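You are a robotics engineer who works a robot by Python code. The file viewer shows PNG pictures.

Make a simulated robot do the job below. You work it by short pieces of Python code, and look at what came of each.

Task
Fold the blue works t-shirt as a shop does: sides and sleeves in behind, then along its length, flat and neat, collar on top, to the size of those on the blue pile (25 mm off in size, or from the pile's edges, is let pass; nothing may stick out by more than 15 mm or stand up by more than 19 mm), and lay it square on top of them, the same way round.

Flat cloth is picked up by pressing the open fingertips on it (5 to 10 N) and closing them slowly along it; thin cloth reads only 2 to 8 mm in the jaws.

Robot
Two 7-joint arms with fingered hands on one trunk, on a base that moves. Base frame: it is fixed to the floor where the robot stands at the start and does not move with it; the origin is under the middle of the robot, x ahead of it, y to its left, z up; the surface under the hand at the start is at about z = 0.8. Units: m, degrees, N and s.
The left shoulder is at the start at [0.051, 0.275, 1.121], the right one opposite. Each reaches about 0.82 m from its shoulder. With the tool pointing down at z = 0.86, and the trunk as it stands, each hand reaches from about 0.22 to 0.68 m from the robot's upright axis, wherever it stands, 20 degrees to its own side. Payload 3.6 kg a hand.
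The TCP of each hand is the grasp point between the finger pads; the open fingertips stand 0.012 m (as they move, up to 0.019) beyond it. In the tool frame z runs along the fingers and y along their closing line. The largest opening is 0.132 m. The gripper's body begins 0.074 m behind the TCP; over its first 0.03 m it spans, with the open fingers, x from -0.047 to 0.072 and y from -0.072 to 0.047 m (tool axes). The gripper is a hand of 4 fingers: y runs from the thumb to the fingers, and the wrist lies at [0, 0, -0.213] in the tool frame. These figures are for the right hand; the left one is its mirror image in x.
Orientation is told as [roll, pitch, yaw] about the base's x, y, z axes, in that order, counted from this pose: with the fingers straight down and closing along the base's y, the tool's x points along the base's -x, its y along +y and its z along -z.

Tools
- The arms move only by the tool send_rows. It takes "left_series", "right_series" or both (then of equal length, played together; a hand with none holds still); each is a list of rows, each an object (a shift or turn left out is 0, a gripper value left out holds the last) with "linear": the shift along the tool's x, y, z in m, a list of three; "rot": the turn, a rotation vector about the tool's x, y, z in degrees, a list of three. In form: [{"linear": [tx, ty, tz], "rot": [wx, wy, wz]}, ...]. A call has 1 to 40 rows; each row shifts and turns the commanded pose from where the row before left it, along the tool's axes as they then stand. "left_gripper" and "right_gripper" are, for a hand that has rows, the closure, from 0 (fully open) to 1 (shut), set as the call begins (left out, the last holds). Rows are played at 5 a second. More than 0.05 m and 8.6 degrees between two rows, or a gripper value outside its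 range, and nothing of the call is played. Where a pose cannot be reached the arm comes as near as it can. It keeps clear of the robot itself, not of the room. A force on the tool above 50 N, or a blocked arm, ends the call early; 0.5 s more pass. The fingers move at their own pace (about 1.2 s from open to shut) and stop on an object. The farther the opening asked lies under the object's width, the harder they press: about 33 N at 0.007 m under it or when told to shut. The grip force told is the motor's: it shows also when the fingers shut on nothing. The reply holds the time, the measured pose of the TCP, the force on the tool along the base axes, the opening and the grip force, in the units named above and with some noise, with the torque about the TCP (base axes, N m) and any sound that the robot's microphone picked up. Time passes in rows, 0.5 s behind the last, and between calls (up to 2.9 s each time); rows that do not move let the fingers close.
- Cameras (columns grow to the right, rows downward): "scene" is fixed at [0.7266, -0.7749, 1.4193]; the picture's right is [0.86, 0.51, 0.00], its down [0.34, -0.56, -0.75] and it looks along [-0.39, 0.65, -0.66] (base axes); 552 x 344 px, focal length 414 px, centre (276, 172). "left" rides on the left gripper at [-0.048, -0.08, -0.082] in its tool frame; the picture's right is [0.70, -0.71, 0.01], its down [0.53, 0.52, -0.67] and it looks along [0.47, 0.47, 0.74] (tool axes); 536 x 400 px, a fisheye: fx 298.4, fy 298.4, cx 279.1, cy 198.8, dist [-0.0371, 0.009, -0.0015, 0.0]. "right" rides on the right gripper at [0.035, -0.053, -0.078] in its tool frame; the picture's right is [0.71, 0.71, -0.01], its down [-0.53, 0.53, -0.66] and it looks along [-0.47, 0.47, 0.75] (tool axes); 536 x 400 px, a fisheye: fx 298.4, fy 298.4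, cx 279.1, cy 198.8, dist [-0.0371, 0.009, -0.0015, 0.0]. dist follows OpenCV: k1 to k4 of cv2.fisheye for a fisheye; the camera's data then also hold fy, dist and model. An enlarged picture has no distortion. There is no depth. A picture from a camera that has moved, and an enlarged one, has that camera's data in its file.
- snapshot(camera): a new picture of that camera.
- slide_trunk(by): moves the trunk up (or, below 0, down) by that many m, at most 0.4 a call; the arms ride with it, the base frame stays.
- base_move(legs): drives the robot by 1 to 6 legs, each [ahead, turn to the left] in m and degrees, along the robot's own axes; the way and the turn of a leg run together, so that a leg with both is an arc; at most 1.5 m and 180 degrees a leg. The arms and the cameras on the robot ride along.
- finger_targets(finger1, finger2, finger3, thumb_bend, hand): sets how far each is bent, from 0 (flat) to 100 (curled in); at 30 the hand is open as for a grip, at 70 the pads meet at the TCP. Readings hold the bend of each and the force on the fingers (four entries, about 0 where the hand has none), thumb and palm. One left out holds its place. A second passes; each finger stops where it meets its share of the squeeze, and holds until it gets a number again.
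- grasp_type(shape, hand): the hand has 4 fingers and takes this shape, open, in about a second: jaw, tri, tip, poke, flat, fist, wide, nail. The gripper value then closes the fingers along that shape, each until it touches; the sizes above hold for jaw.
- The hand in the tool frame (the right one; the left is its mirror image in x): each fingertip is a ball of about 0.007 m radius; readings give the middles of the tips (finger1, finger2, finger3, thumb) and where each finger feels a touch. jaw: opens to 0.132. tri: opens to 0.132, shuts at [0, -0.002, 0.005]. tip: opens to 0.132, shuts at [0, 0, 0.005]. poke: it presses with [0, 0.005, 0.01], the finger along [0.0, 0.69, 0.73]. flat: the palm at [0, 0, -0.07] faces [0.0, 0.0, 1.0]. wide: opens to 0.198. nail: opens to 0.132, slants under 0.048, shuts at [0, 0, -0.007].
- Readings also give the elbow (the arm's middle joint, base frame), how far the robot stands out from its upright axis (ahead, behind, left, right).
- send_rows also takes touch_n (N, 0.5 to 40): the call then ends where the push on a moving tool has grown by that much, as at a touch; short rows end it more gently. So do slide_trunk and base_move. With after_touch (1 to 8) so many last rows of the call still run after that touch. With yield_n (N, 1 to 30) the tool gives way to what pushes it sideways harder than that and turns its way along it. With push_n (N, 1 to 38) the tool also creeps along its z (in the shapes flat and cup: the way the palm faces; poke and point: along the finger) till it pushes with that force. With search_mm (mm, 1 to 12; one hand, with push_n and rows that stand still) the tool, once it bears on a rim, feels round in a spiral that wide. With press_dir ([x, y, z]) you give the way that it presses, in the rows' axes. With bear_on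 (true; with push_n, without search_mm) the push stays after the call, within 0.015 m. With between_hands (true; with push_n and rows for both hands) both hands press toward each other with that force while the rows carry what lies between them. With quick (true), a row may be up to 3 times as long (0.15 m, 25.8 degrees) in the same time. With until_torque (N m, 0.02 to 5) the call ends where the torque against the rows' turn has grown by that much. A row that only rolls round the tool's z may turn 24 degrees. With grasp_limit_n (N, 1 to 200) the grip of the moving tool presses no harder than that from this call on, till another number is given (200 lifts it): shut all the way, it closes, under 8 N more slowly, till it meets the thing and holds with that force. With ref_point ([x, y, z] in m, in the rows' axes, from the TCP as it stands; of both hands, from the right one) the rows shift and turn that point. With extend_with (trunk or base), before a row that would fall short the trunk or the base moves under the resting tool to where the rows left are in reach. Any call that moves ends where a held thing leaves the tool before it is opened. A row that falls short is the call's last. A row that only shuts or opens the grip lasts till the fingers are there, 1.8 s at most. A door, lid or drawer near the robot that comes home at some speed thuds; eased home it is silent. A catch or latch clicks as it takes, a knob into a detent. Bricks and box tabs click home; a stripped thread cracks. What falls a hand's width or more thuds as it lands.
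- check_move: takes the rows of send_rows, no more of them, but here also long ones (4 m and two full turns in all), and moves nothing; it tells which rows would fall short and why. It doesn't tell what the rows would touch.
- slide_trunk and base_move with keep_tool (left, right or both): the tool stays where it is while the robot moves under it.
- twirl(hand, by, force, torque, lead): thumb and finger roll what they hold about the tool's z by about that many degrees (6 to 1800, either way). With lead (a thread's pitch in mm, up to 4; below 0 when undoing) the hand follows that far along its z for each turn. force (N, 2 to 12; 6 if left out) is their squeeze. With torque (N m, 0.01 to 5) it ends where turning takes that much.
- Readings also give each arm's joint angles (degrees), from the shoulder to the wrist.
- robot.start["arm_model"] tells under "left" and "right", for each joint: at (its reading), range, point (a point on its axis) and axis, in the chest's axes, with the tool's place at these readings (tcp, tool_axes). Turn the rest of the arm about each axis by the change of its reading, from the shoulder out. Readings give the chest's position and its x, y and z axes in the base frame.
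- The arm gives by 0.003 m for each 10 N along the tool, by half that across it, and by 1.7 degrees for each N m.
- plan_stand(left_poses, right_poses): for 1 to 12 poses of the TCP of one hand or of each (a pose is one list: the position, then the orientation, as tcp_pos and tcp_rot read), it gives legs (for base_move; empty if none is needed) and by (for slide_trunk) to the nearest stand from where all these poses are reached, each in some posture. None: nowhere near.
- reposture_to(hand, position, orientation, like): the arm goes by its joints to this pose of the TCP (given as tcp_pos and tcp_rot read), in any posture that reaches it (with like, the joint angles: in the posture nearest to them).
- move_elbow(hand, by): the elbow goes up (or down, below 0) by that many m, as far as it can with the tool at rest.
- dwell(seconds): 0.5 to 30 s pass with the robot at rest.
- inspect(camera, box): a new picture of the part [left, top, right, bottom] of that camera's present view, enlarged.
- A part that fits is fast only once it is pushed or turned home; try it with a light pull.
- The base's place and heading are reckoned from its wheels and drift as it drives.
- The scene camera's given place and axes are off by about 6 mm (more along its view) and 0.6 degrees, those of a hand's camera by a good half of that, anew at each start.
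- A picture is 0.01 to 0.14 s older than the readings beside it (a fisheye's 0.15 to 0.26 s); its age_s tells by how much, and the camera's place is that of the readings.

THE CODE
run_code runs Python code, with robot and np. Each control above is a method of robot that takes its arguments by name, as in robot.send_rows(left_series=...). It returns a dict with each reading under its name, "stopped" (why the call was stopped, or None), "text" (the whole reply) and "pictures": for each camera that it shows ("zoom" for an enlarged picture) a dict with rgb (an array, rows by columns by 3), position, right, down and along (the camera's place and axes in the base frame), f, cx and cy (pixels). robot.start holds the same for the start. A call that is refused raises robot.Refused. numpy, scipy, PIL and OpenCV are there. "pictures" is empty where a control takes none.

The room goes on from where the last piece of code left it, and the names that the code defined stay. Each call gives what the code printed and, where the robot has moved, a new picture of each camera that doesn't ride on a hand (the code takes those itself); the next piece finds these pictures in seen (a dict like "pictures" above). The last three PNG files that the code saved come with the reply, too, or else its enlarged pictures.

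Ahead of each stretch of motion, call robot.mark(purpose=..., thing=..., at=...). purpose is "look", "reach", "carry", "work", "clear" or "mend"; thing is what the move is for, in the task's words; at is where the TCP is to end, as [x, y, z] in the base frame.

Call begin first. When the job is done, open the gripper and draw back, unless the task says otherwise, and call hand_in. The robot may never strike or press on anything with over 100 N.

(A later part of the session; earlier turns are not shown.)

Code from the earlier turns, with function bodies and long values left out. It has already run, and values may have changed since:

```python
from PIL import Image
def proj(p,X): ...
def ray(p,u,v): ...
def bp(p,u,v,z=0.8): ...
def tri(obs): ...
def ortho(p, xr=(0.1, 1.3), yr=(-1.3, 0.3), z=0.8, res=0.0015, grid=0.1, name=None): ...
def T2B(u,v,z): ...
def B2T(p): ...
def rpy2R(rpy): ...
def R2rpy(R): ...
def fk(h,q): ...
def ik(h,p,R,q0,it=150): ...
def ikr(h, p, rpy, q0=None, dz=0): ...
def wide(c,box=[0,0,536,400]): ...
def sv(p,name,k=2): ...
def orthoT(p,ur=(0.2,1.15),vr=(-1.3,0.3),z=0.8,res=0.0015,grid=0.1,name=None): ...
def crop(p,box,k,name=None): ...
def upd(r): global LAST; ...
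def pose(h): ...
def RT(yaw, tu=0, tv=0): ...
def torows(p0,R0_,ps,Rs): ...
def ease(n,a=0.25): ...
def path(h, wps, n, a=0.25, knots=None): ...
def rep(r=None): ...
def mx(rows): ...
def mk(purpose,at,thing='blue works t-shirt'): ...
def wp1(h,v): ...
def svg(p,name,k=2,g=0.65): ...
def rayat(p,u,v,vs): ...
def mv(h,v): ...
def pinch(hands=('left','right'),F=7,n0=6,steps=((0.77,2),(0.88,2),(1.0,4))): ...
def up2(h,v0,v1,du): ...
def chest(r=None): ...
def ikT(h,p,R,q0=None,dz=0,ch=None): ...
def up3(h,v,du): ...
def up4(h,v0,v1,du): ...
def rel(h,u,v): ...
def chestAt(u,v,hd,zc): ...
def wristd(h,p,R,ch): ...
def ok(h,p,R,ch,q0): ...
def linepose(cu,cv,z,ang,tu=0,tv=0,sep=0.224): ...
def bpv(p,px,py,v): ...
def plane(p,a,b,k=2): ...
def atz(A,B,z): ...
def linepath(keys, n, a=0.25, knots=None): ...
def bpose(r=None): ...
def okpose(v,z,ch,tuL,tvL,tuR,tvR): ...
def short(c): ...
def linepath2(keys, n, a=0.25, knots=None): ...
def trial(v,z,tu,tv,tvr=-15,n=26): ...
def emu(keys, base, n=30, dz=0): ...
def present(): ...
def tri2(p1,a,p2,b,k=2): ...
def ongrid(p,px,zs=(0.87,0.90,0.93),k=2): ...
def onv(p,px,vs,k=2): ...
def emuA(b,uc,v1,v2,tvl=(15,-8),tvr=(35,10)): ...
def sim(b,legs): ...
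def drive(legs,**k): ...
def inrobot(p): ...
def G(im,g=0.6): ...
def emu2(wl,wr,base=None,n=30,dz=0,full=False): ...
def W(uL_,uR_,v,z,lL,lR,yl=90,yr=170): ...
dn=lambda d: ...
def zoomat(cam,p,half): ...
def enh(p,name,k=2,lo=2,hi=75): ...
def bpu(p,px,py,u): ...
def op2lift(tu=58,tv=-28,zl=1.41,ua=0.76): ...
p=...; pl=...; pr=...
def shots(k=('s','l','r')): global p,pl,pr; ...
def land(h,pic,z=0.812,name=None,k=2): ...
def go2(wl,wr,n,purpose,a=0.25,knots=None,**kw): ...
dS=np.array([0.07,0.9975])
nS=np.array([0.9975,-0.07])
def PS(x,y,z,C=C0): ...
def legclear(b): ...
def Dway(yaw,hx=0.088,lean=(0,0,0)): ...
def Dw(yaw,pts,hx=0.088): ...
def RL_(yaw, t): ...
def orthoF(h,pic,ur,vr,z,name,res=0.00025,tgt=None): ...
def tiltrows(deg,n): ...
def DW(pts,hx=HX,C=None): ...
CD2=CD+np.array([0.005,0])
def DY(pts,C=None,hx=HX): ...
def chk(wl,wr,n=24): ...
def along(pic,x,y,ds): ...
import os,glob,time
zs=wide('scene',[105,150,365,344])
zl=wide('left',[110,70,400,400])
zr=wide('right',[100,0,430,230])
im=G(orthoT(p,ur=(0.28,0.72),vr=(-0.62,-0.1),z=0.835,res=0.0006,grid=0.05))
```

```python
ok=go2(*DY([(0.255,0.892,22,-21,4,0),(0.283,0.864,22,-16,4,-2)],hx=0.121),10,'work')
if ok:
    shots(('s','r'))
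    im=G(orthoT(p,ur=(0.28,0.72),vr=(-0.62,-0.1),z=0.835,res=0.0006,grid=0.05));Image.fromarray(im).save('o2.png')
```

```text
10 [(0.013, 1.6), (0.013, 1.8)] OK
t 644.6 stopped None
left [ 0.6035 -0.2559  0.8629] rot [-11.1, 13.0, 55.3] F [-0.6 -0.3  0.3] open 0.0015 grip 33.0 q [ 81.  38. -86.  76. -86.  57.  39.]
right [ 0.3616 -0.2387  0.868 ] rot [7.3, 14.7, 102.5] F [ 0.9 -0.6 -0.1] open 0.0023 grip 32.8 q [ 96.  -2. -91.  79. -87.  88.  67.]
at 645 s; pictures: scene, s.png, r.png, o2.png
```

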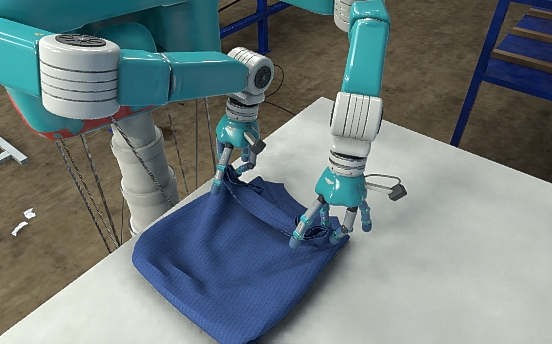

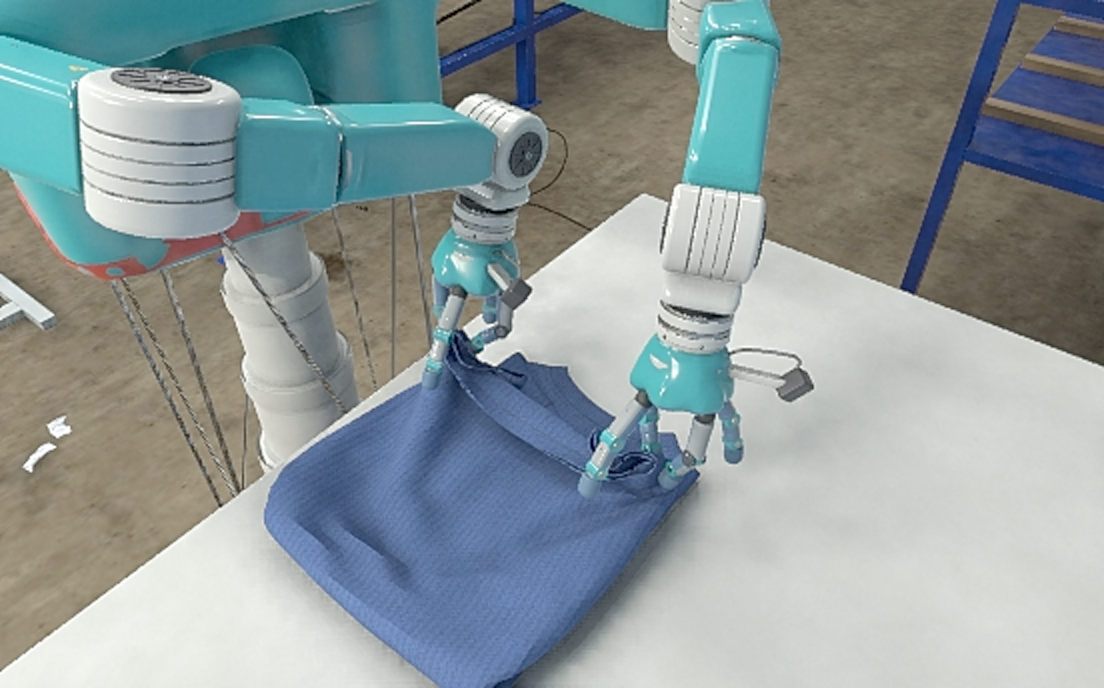

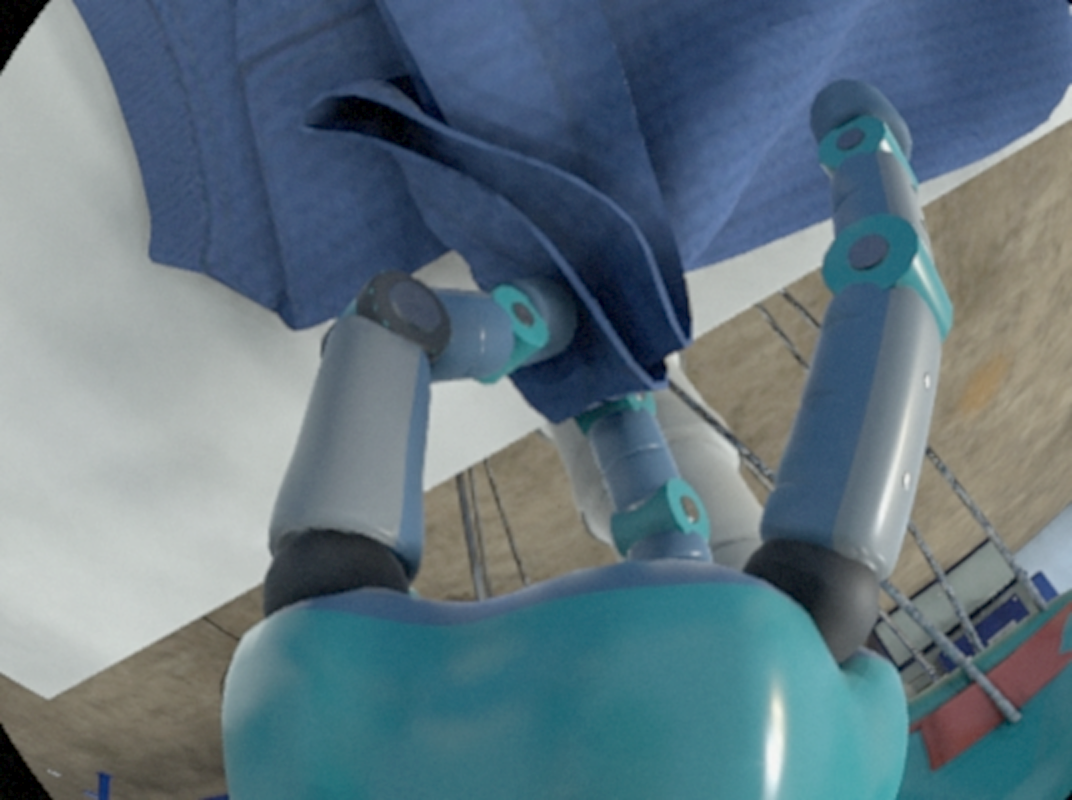

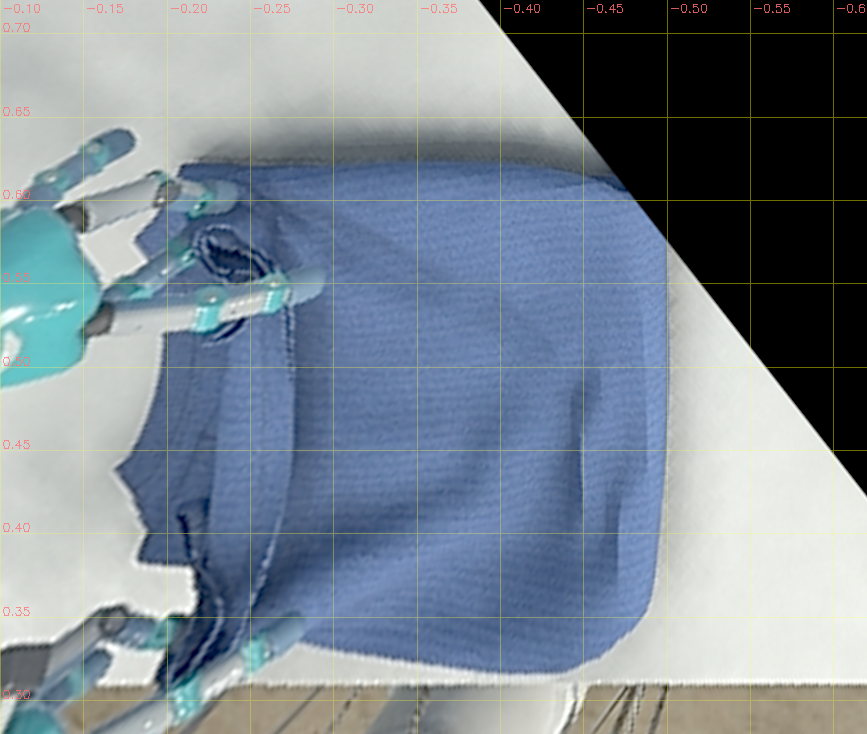

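```python
for pts in ([(0.22,0.97,15,-20,4,2),(0.14,1.09,8,-30,8,6),(0.08,1.165,5,-38,12,8),(0.02,1.13,5,-40,16,10),(0.0,1.06,10,-40,16,10)],):
    ser=dict(zip(('left_series','right_series'),[path(h,w,36,a=0.1) for h,w in zip(('left','right'),DY(pts,hx=0.121))]))
    print(robot.check_move(**ser)['text'][:900])
```

```text
every row is in reach
left fingertips at the last pose, as now bent (base frame): [[0.552, -0.559, 1.018], [0.509, -0.608, 1.056], [0.477, -0.662, 1.097], [0.519, -0.613, 1.058]]
right fingertips at the last pose, as now bent (base frame): [[0.268, -0.621, 1.108], [0.273, -0.565, 1.057], [0.285, -0.507, 1.011], [0.282, -0.563, 1.062]]
at 645 s; pictures: scene
```

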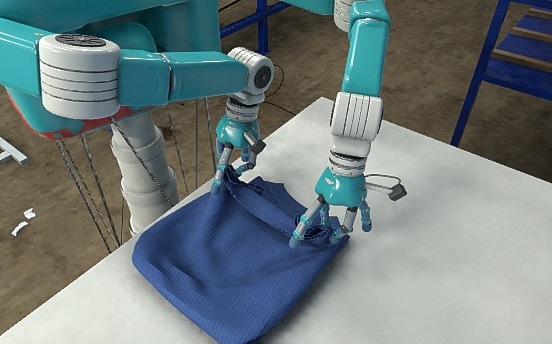

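```python
go2(*DY([(0.22,0.97,15,-20,4,2),(0.14,1.09,8,-30,8,6),(0.075,1.165,5,-38,12,8)],hx=0.121),20,'mend');shots()
```

```text
20 [(0.025, 2.1), (0.025, 2.3)] OK
t 649.6 stopped None
left [ 0.5903 -0.4634  1.1653] rot [-21.3, 33.7, 62.7] F [-0.3 -0.3  0.3] open 0.0015 grip 32.7 q [106.  20. -70.  51. -75.  63.  54.]
right [ 0.3492 -0.4478  1.1676] rot [-9.2, 37.2, 77.7] F [ 0.4 -0.2 -0.2] open 0.0023 grip 33.1 q [ 141.   37. -102.  109.  -61.   99.   72.]
at 650 s; pictures: scene, s.png, l.png, r.png
```

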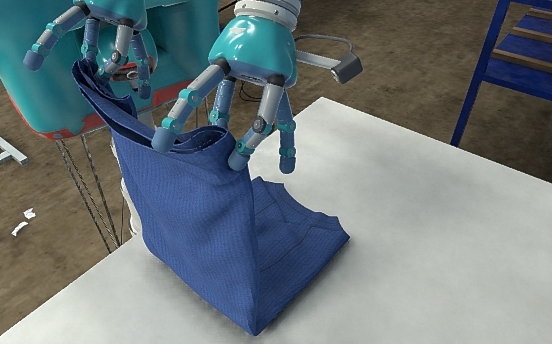

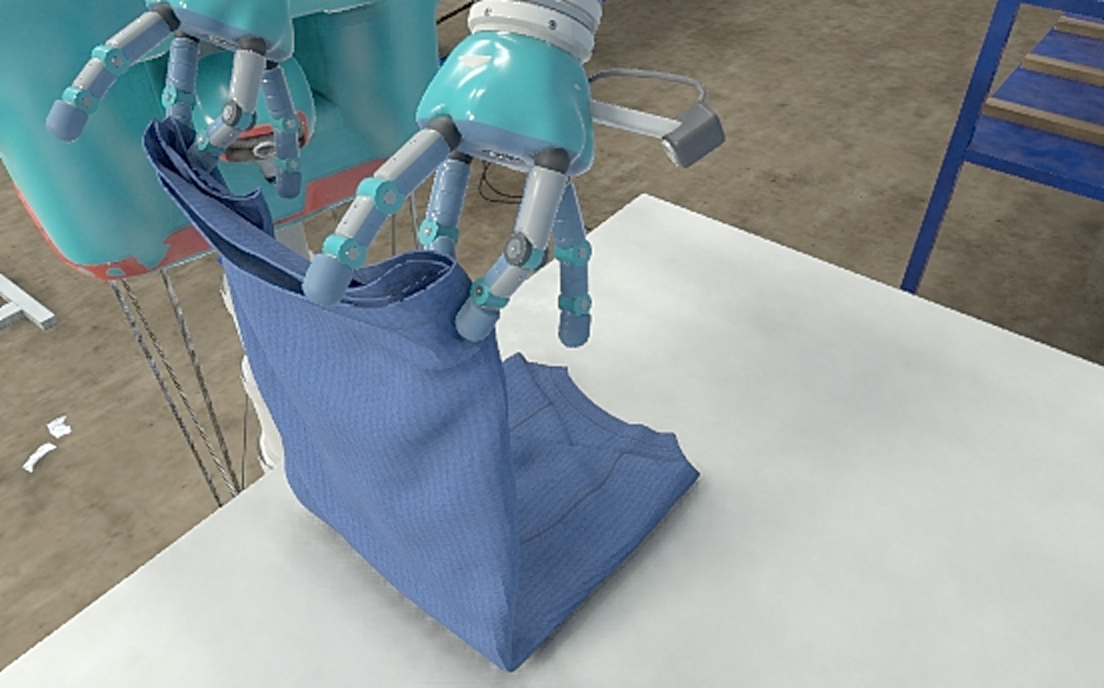

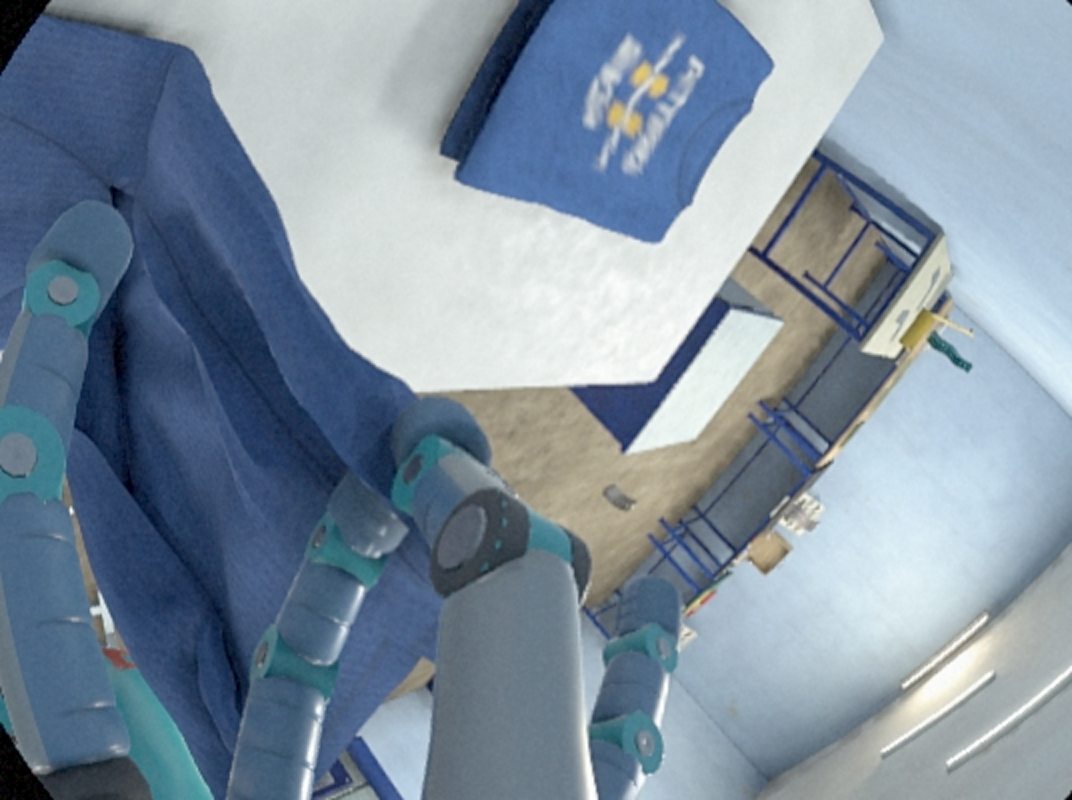

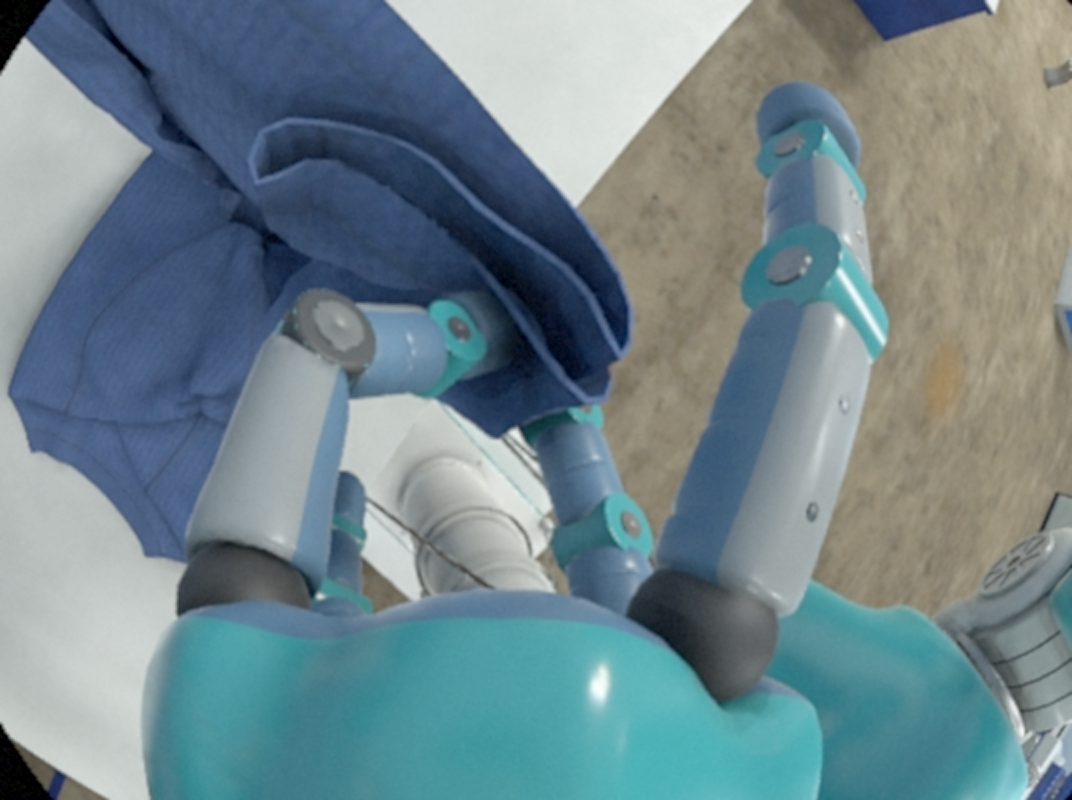

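```python
def bpS(pic,x,y,yy,C=None):
    C=CD2 if C is None else C
    o=B2T(np.array(pic['position']));d=B2T(ray(pic,x/2,y/2));t=(yy-(o[:2]-C)@dS)/(d[:2]@dS);q=o+t*d
    return round(float((q[:2]-C)@nS),3),round(float(q[2]),3)
print('far corner',tri2(p,(512,670),pl,(185,48)))
for yy in (0.06,0.075,0.09):
    print(yy,'near',[bpS(p,x,y,yy) for x,y in [(226,265),(245,345),(283,445),(287,478),(303,506)]])
    print(yy,'far',[bpS(p,x,y,yy) for x,y in [(497,350),(510,410),(511,490),(520,550),(518,660)]])
zs=wide('scene',[90,110,360,344]);svg(zs,'zs.png',k=2)
zl=wide('left',[0,0,300,330]);svg(zl,'zl.png',k=2)
```

```text
far corner (array([ 0.604, -0.455,  0.827]), np.float64(0.003))
0.06 near [(-0.086, 1.106), (-0.096, 1.031), (-0.086, 0.933), (-0.099, 0.882), (-0.085, 0.857)]
0.06 far [(0.166, 1.182), (0.173, 1.149), (0.171, 1.09), (0.175, 1.044), (0.169, 0.918)]
0.075 near [(-0.122, 1.08), (-0.134, 0.999), (-0.123, 0.893), (-0.137, 0.838), (-0.121, 0.811)]
0.075 far [(0.15, 1.162), (0.157, 1.127), (0.155, 1.063), (0.16, 1.013), (0.153, 0.877)]
0.09 near [(-0.159, 1.055), (-0.172, 0.967), (-0.16, 0.853), (-0.175, 0.794), (-0.158, 0.765)]
0.09 far [(0.134, 1.143), (0.141, 1.105), (0.139, 1.036), (0.144, 0.982), (0.137, 0.836)]
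at 650 s; pictures: zs.png, zl.png
```

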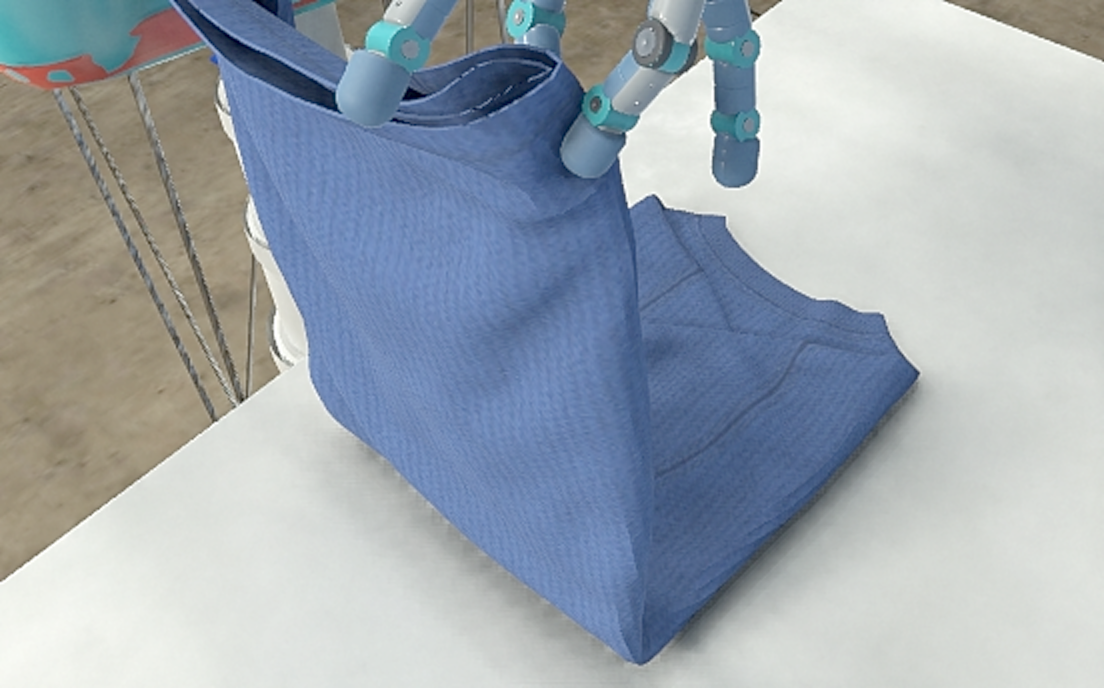

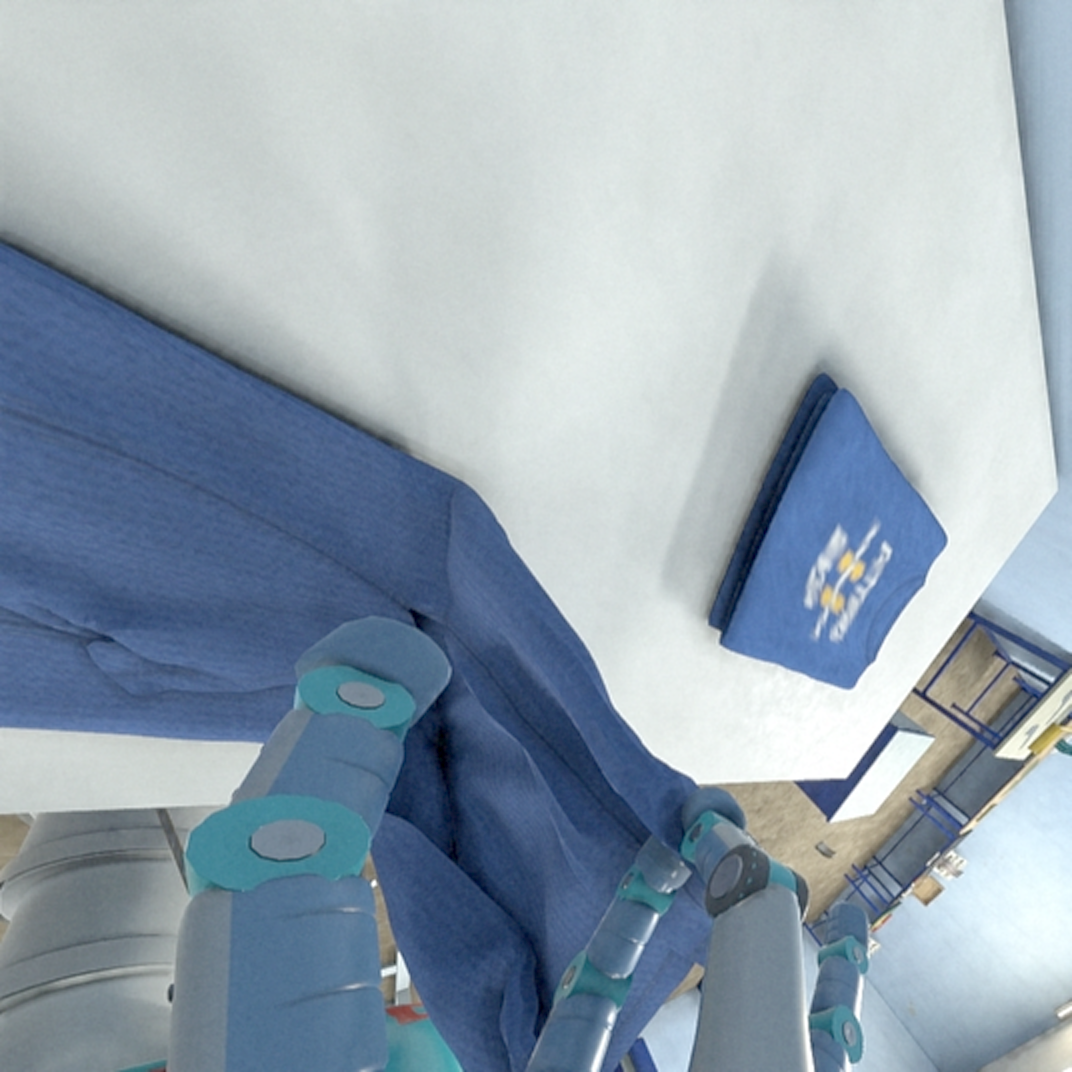

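```python
zl=wide('left',[0,120,240,400]);svg(zl,'zl.png',k=2,g=0.55)
zr=wide('right',[40,30,300,280]);svg(zr,'zr.png',k=2,g=0.55)
print('lcam',B2T(np.array(pl['position'])).round(3),'rcam',B2T(np.array(pr['position'])).round(3))
for yy in (0.08,0.10,0.12,0.14):
    print(yy,[bpS(pl,x,y,yy) for x,y in [(72,430),(110,600),(200,790),(135,500),(200,620)]])
```

```text
lcam [ 0.669 -0.392  1.225] rcam [ 0.382 -0.44   1.291]
0.08 [(-0.422, 0.583), (-0.359, 0.893), (-0.25, 1.125), (-0.104, 0.978), (-0.047, 1.097)]
0.1 [(-0.249, 0.763), (-0.204, 0.986), (-0.126, 1.153), (-0.02, 1.047), (0.021, 1.133)]
0.12 [(-0.076, 0.943), (-0.049, 1.079), (-0.001, 1.181), (0.064, 1.117), (0.089, 1.169)]
0.14 [(0.097, 1.123), (0.107, 1.172), (0.124, 1.209), (0.147, 1.186), (0.156, 1.205)]
at 650 s; pictures: zl.png, zr.png
```

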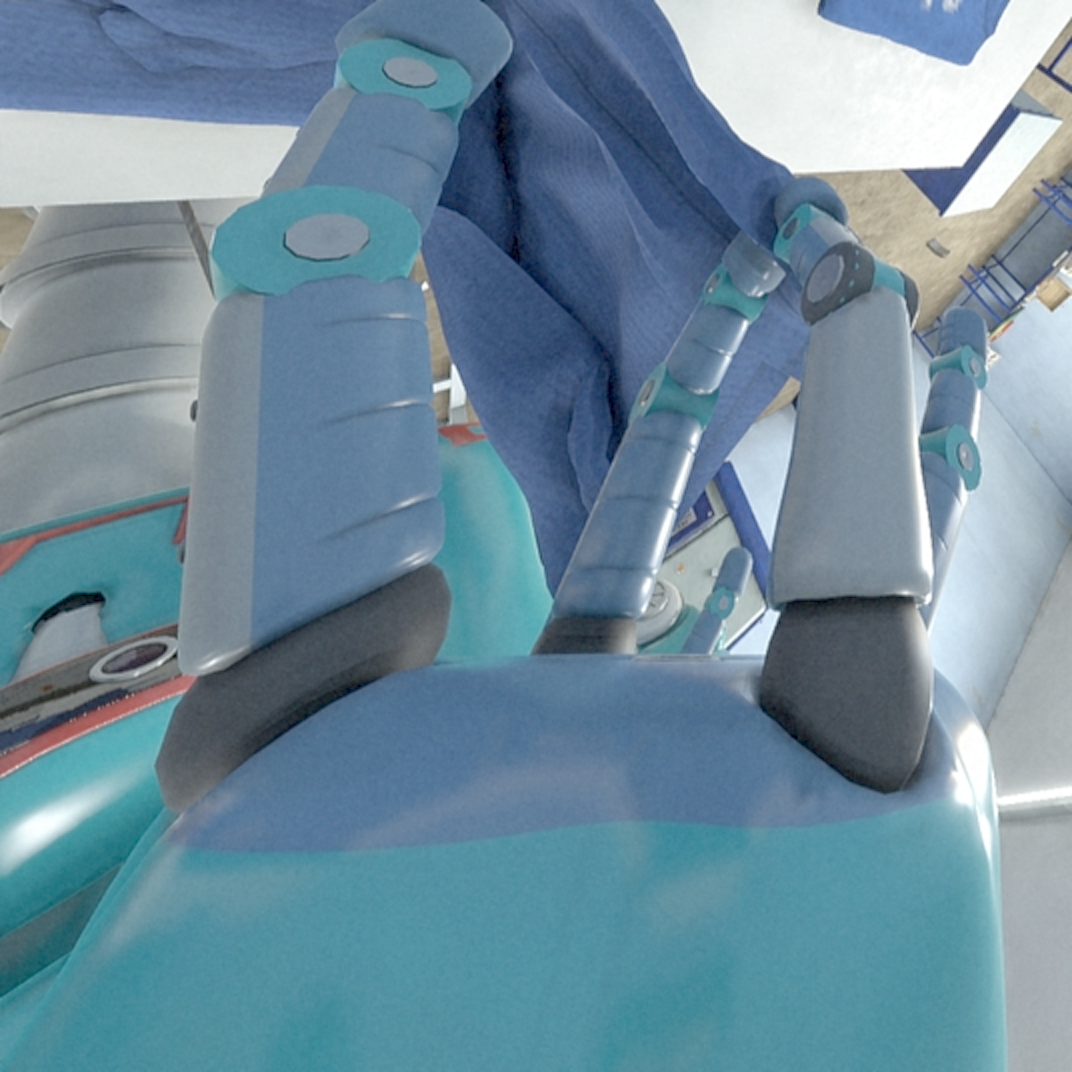

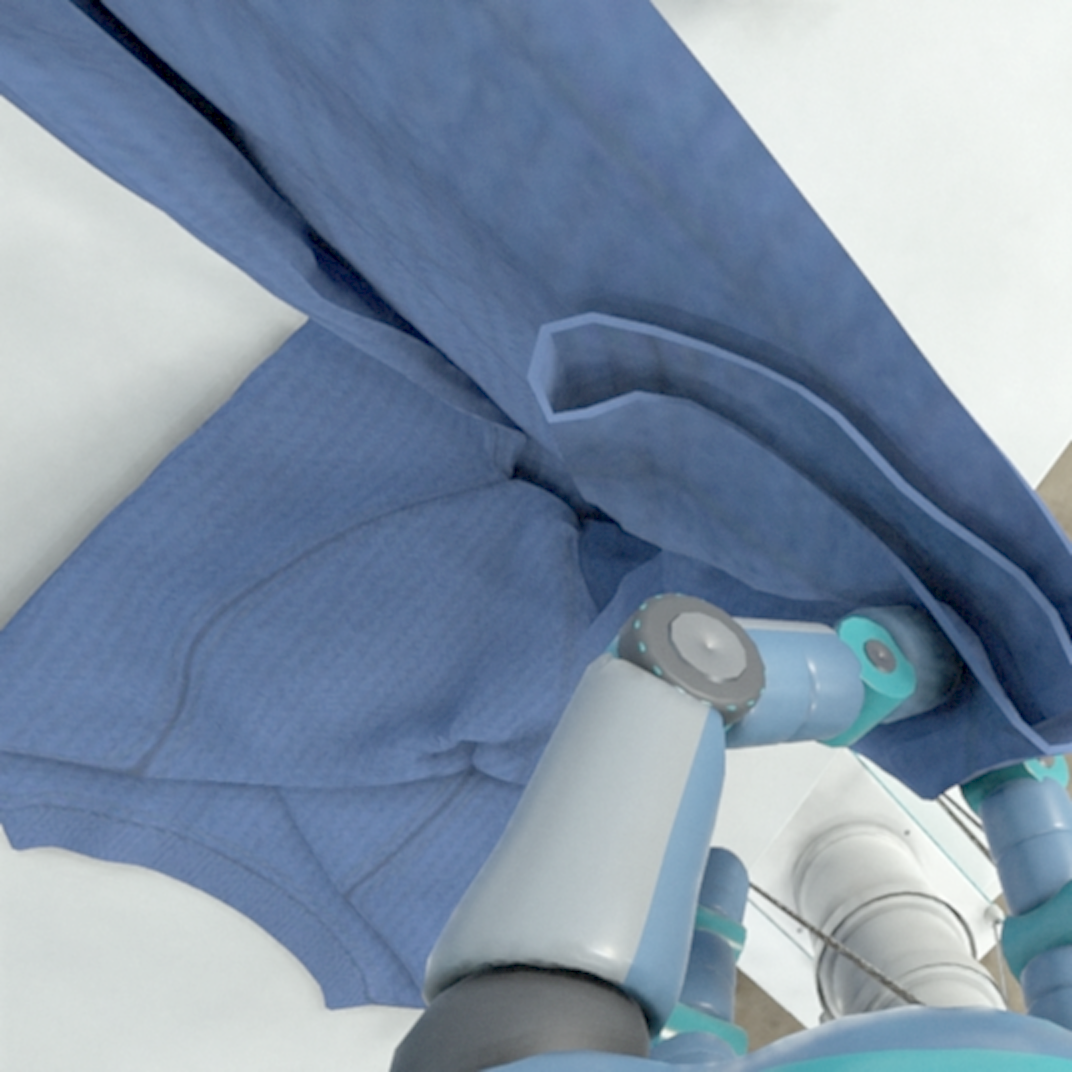

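```python
def DZ(pts,C=None):
    # (y,z,hx,(dyl,tvl,tl),(dyr,tvr,tr))
    C=CD2 if C is None else C
    return ([(PS(hx,y,z,C),RT(86-l[0],l[2],l[1])) for y,z,hx,l,r in pts],[(PS(-hx,y,z+0.004,C),RT(86+r[0],r[2],r[1])) for y,z,hx,l,r in pts])
for r_ in ((-10,-40,25),(-20,-35,20),(-20,-25,30)):
    print(r_,chk(*DZ([(0.03,1.135,0.124,(0,-40,14),r_),(0.0,1.07,0.124,(0,-40,14),r_)]),n=16))
```

```text
(-10, -40, 25) OK
(-20, -35, 20) OK
(-20, -25, 30) OK
at 650 s; pictures: scene
```

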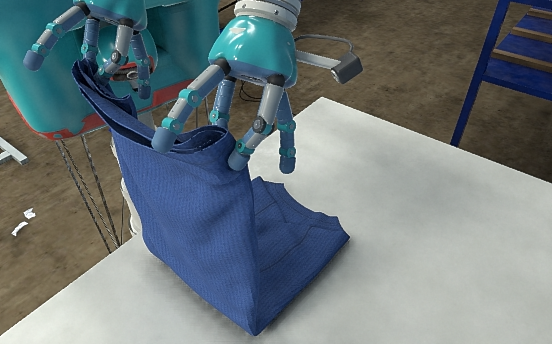

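```python
go2(*DZ([(0.025,1.145,0.124,(0,-40,14),(-18,-34,27))]),10,'mend');shots(('s','r'))
zl=wide('left',[0,20,300,400]);svg(zl,'zl.png',k=2,g=0.55)
```

```text
10 [(0.007, 0.7), (0.007, 4.9)] OK
t 652.5 stopped None
left [ 0.5896 -0.5137  1.1456] rot [-20.8, 37.5, 66.8] F [-0.8 -0.2  0.3] open 0.0015 grip 32.9 q [107.  11. -70.  40. -76.  59.  55.]
right [ 0.3424 -0.4955  1.1491] rot [-39.5, 17.0, 46.4] F [ 1.1 -0.1 -0.2] open 0.0023 grip 32.7 q [ 147.   48. -109.  130.  -76.   86.  112.]
at 653 s; pictures: scene, s.png, r.png, zl.png
```

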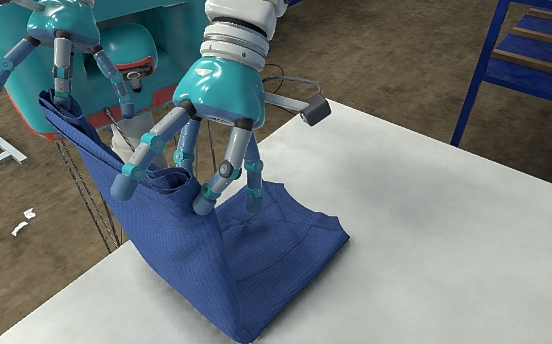

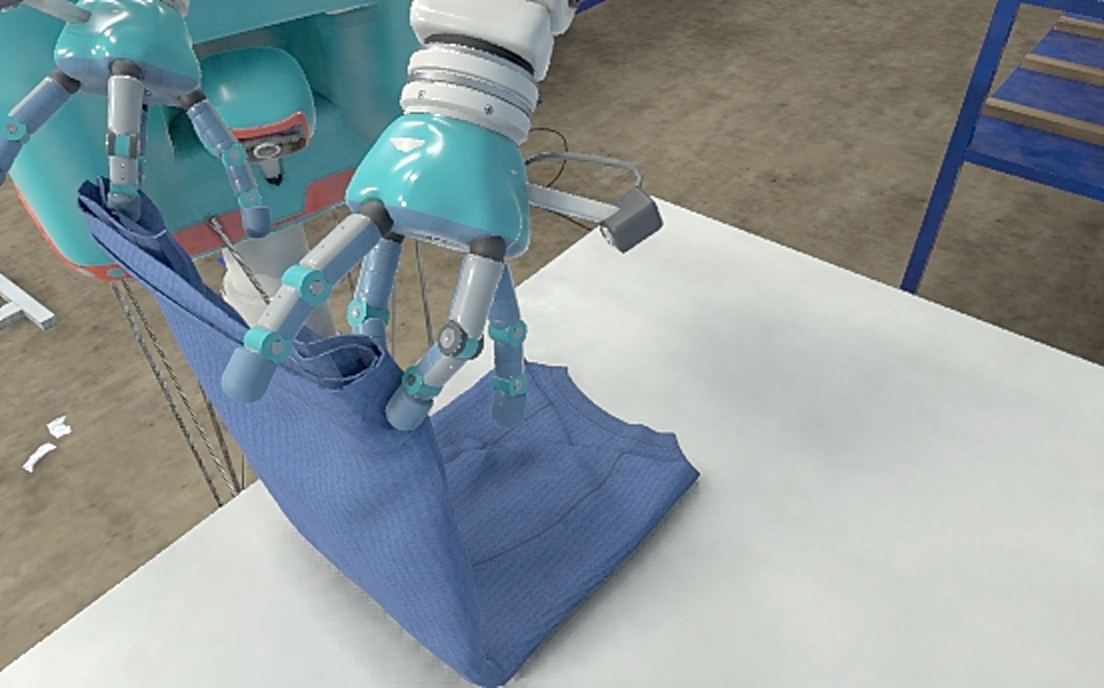

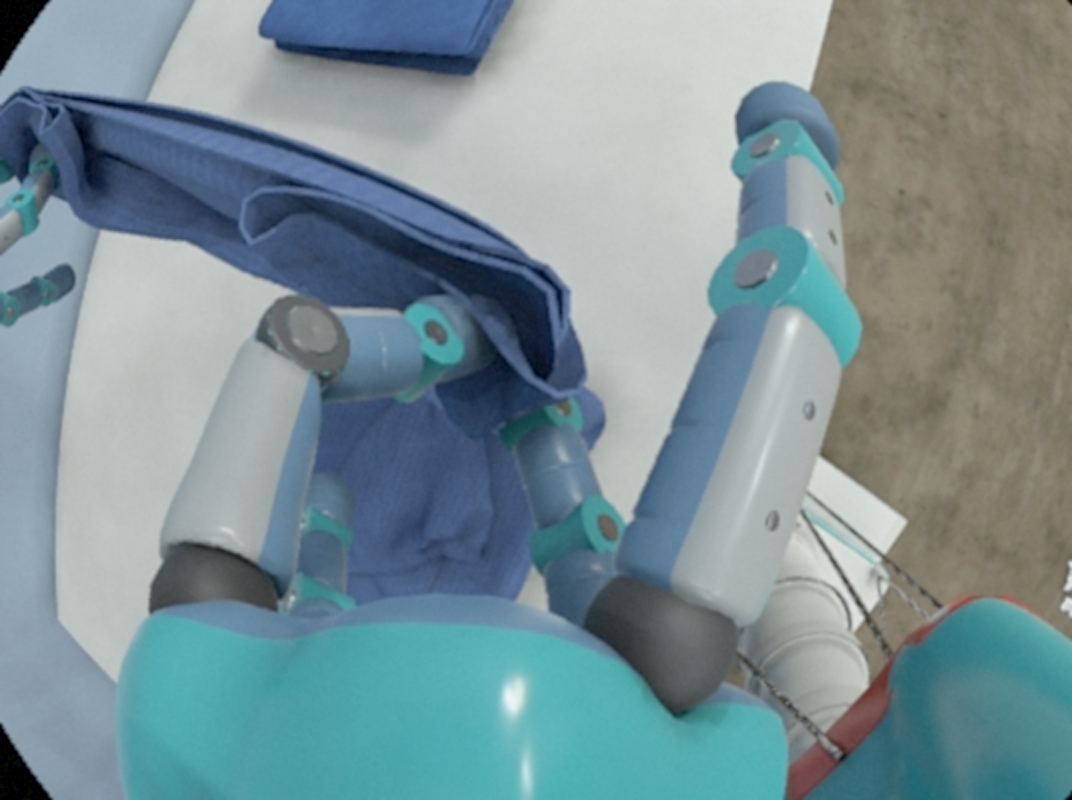

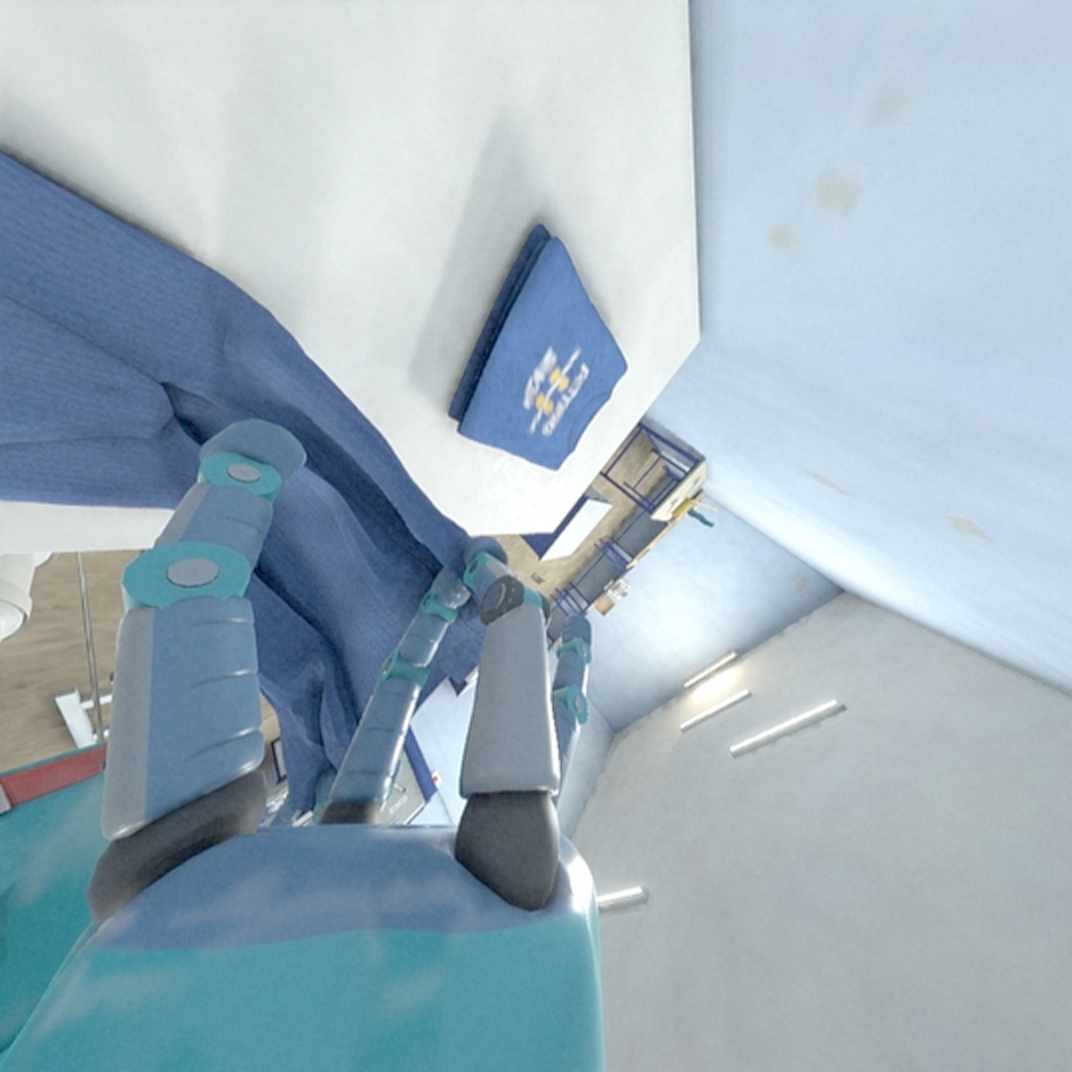

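```python
def SC(q): return (round(float((q[:2]-CD2)@nS),3),round(float((q[:2]-CD2)@dS),3),round(float(q[2]),3))
for z in (0.82,0.85,0.88,0.91,0.94):
    print(z,[SC(B2T(bp(pr,x/2,y/2,z))) for x,y in [(605,415),(590,388),(592,448),(530,575)]],[SC(B2T(bp(p,x/2,y/2,z))) for x,y in [(298,532),(280,505),(260,478)]])
zr=wide('right',[200,130,360,310]);svg(zr,'zr.png',k=2,g=0.55)
```

```text
0.82 [(-0.118, 0.056, 0.82), (-0.099, 0.042, 0.82), (-0.119, 0.083, 0.82), (-0.116, 0.2, 0.82)] [(-0.094, 0.052, 0.82), (-0.13, 0.059, 0.82), (-0.171, 0.064, 0.82)]
0.85 [(-0.121, 0.053, 0.85), (-0.103, 0.039, 0.85), (-0.122, 0.078, 0.85), (-0.119, 0.187, 0.85)] [(-0.071, 0.044, 0.85), (-0.106, 0.05, 0.85), (-0.144, 0.055, 0.85)]
0.88 [(-0.124, 0.05, 0.88), (-0.108, 0.037, 0.88), (-0.125, 0.073, 0.88), (-0.122, 0.175, 0.88)] [(-0.048, 0.035, 0.88), (-0.081, 0.041, 0.88), (-0.117, 0.046, 0.88)]
0.91 [(-0.127, 0.046, 0.91), (-0.112, 0.035, 0.91), (-0.128, 0.068, 0.91), (-0.126, 0.162, 0.91)] [(-0.025, 0.026, 0.91), (-0.056, 0.032, 0.91), (-0.091, 0.036, 0.91)]
0.94 [(-0.131, 0.043, 0.94), (-0.117, 0.033, 0.94), (-0.131, 0.063, 0.94), (-0.129, 0.149, 0.94)] [(-0.002, 0.017, 0.94), (-0.032, 0.022, 0.94), (-0.064, 0.027, 0.94)]
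at 653 s; pictures: zr.png
```

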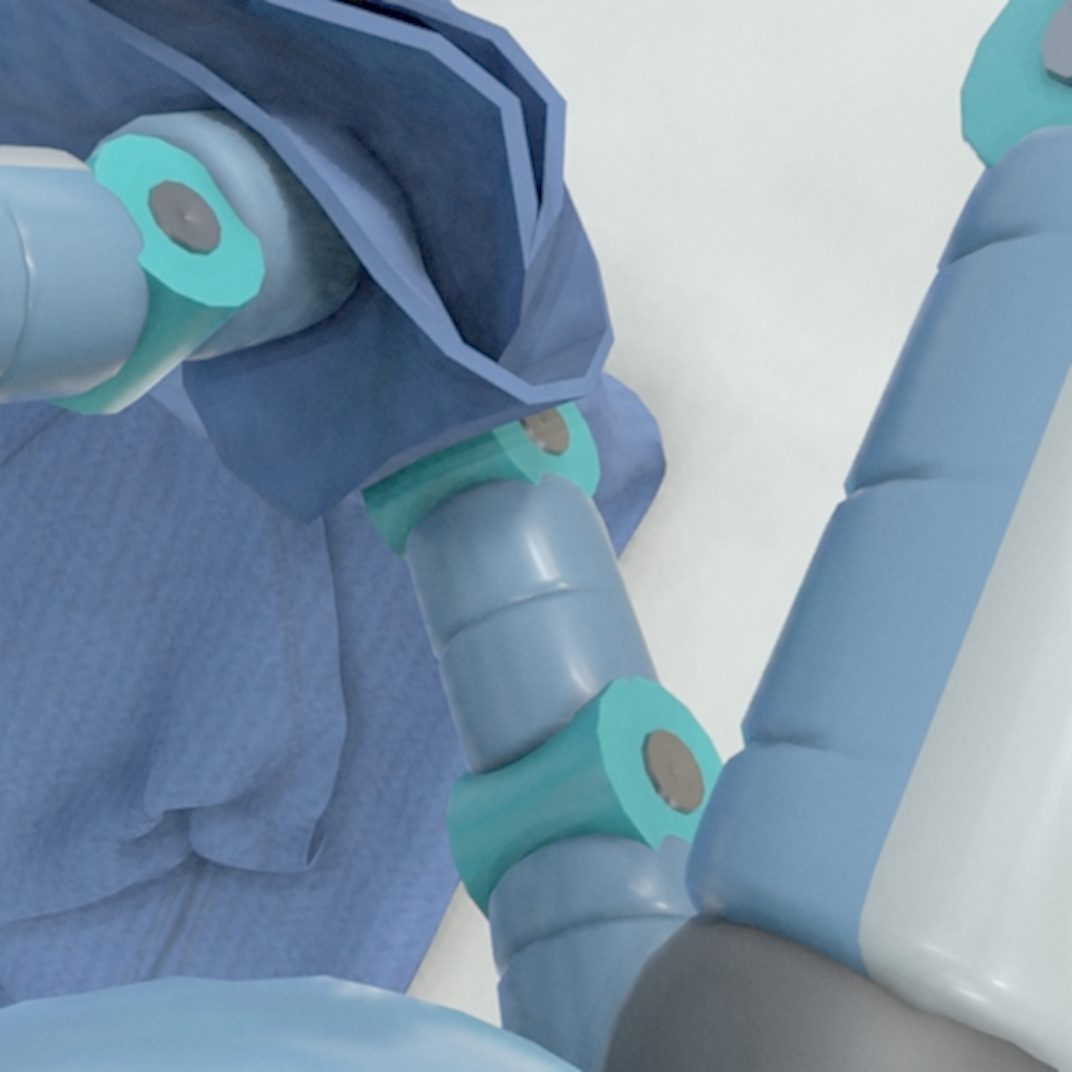

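```python
ok=go2(*DZ([(0.0,1.105,0.124,(0,-40,15),(-18,-34,27)),(0.012,1.08,0.124,(0,-39,14),(-18,-34,27)),(0.08,1.03,0.124,(0,-33,6),(-15,-30,24)),(0.15,0.972,0.124,(-5,-28,-2),(-10,-26,20)),(0.205,0.922,0.124,(-5,-24,-6),(-8,-22,16))]),22,'work',a=0.15)
if ok:
    shots(('s',))
    im=G(orthoT(p,ur=(0.28,0.72),vr=(-0.62,-0.1),z=0.835,res=0.0006,grid=0.05));Image.fromarray(im).save('o2.png')
    im=G(orthoT(pr,ur=(0.26,0.70),vr=(-0.62,-0.1),z=0.835,res=0.0006,grid=0.05));Image.fromarray(im).save('o3.png')
```

```text
22 [(0.018, 2.4), (0.018, 1.7)] OK
t 658.0 stopped None
left [ 0.6011 -0.3347  0.9211] rot [7.0, 24.1, 86.6] F [-0.9  0.3 -0.1] open 0.0015 grip 32.9 q [ 84.  27. -77.  58. -72.  66.  57.]
right [ 0.3539 -0.3171  0.9256] rot [-21.2, 16.9, 64.2] F [ 1.  -0.4  0.1] open 0.0023 grip 32.8 q [ 119.    9. -104.  108.  -86.   75.  120.]
at 658 s; pictures: scene, s.png, o2.png, o3.png
```

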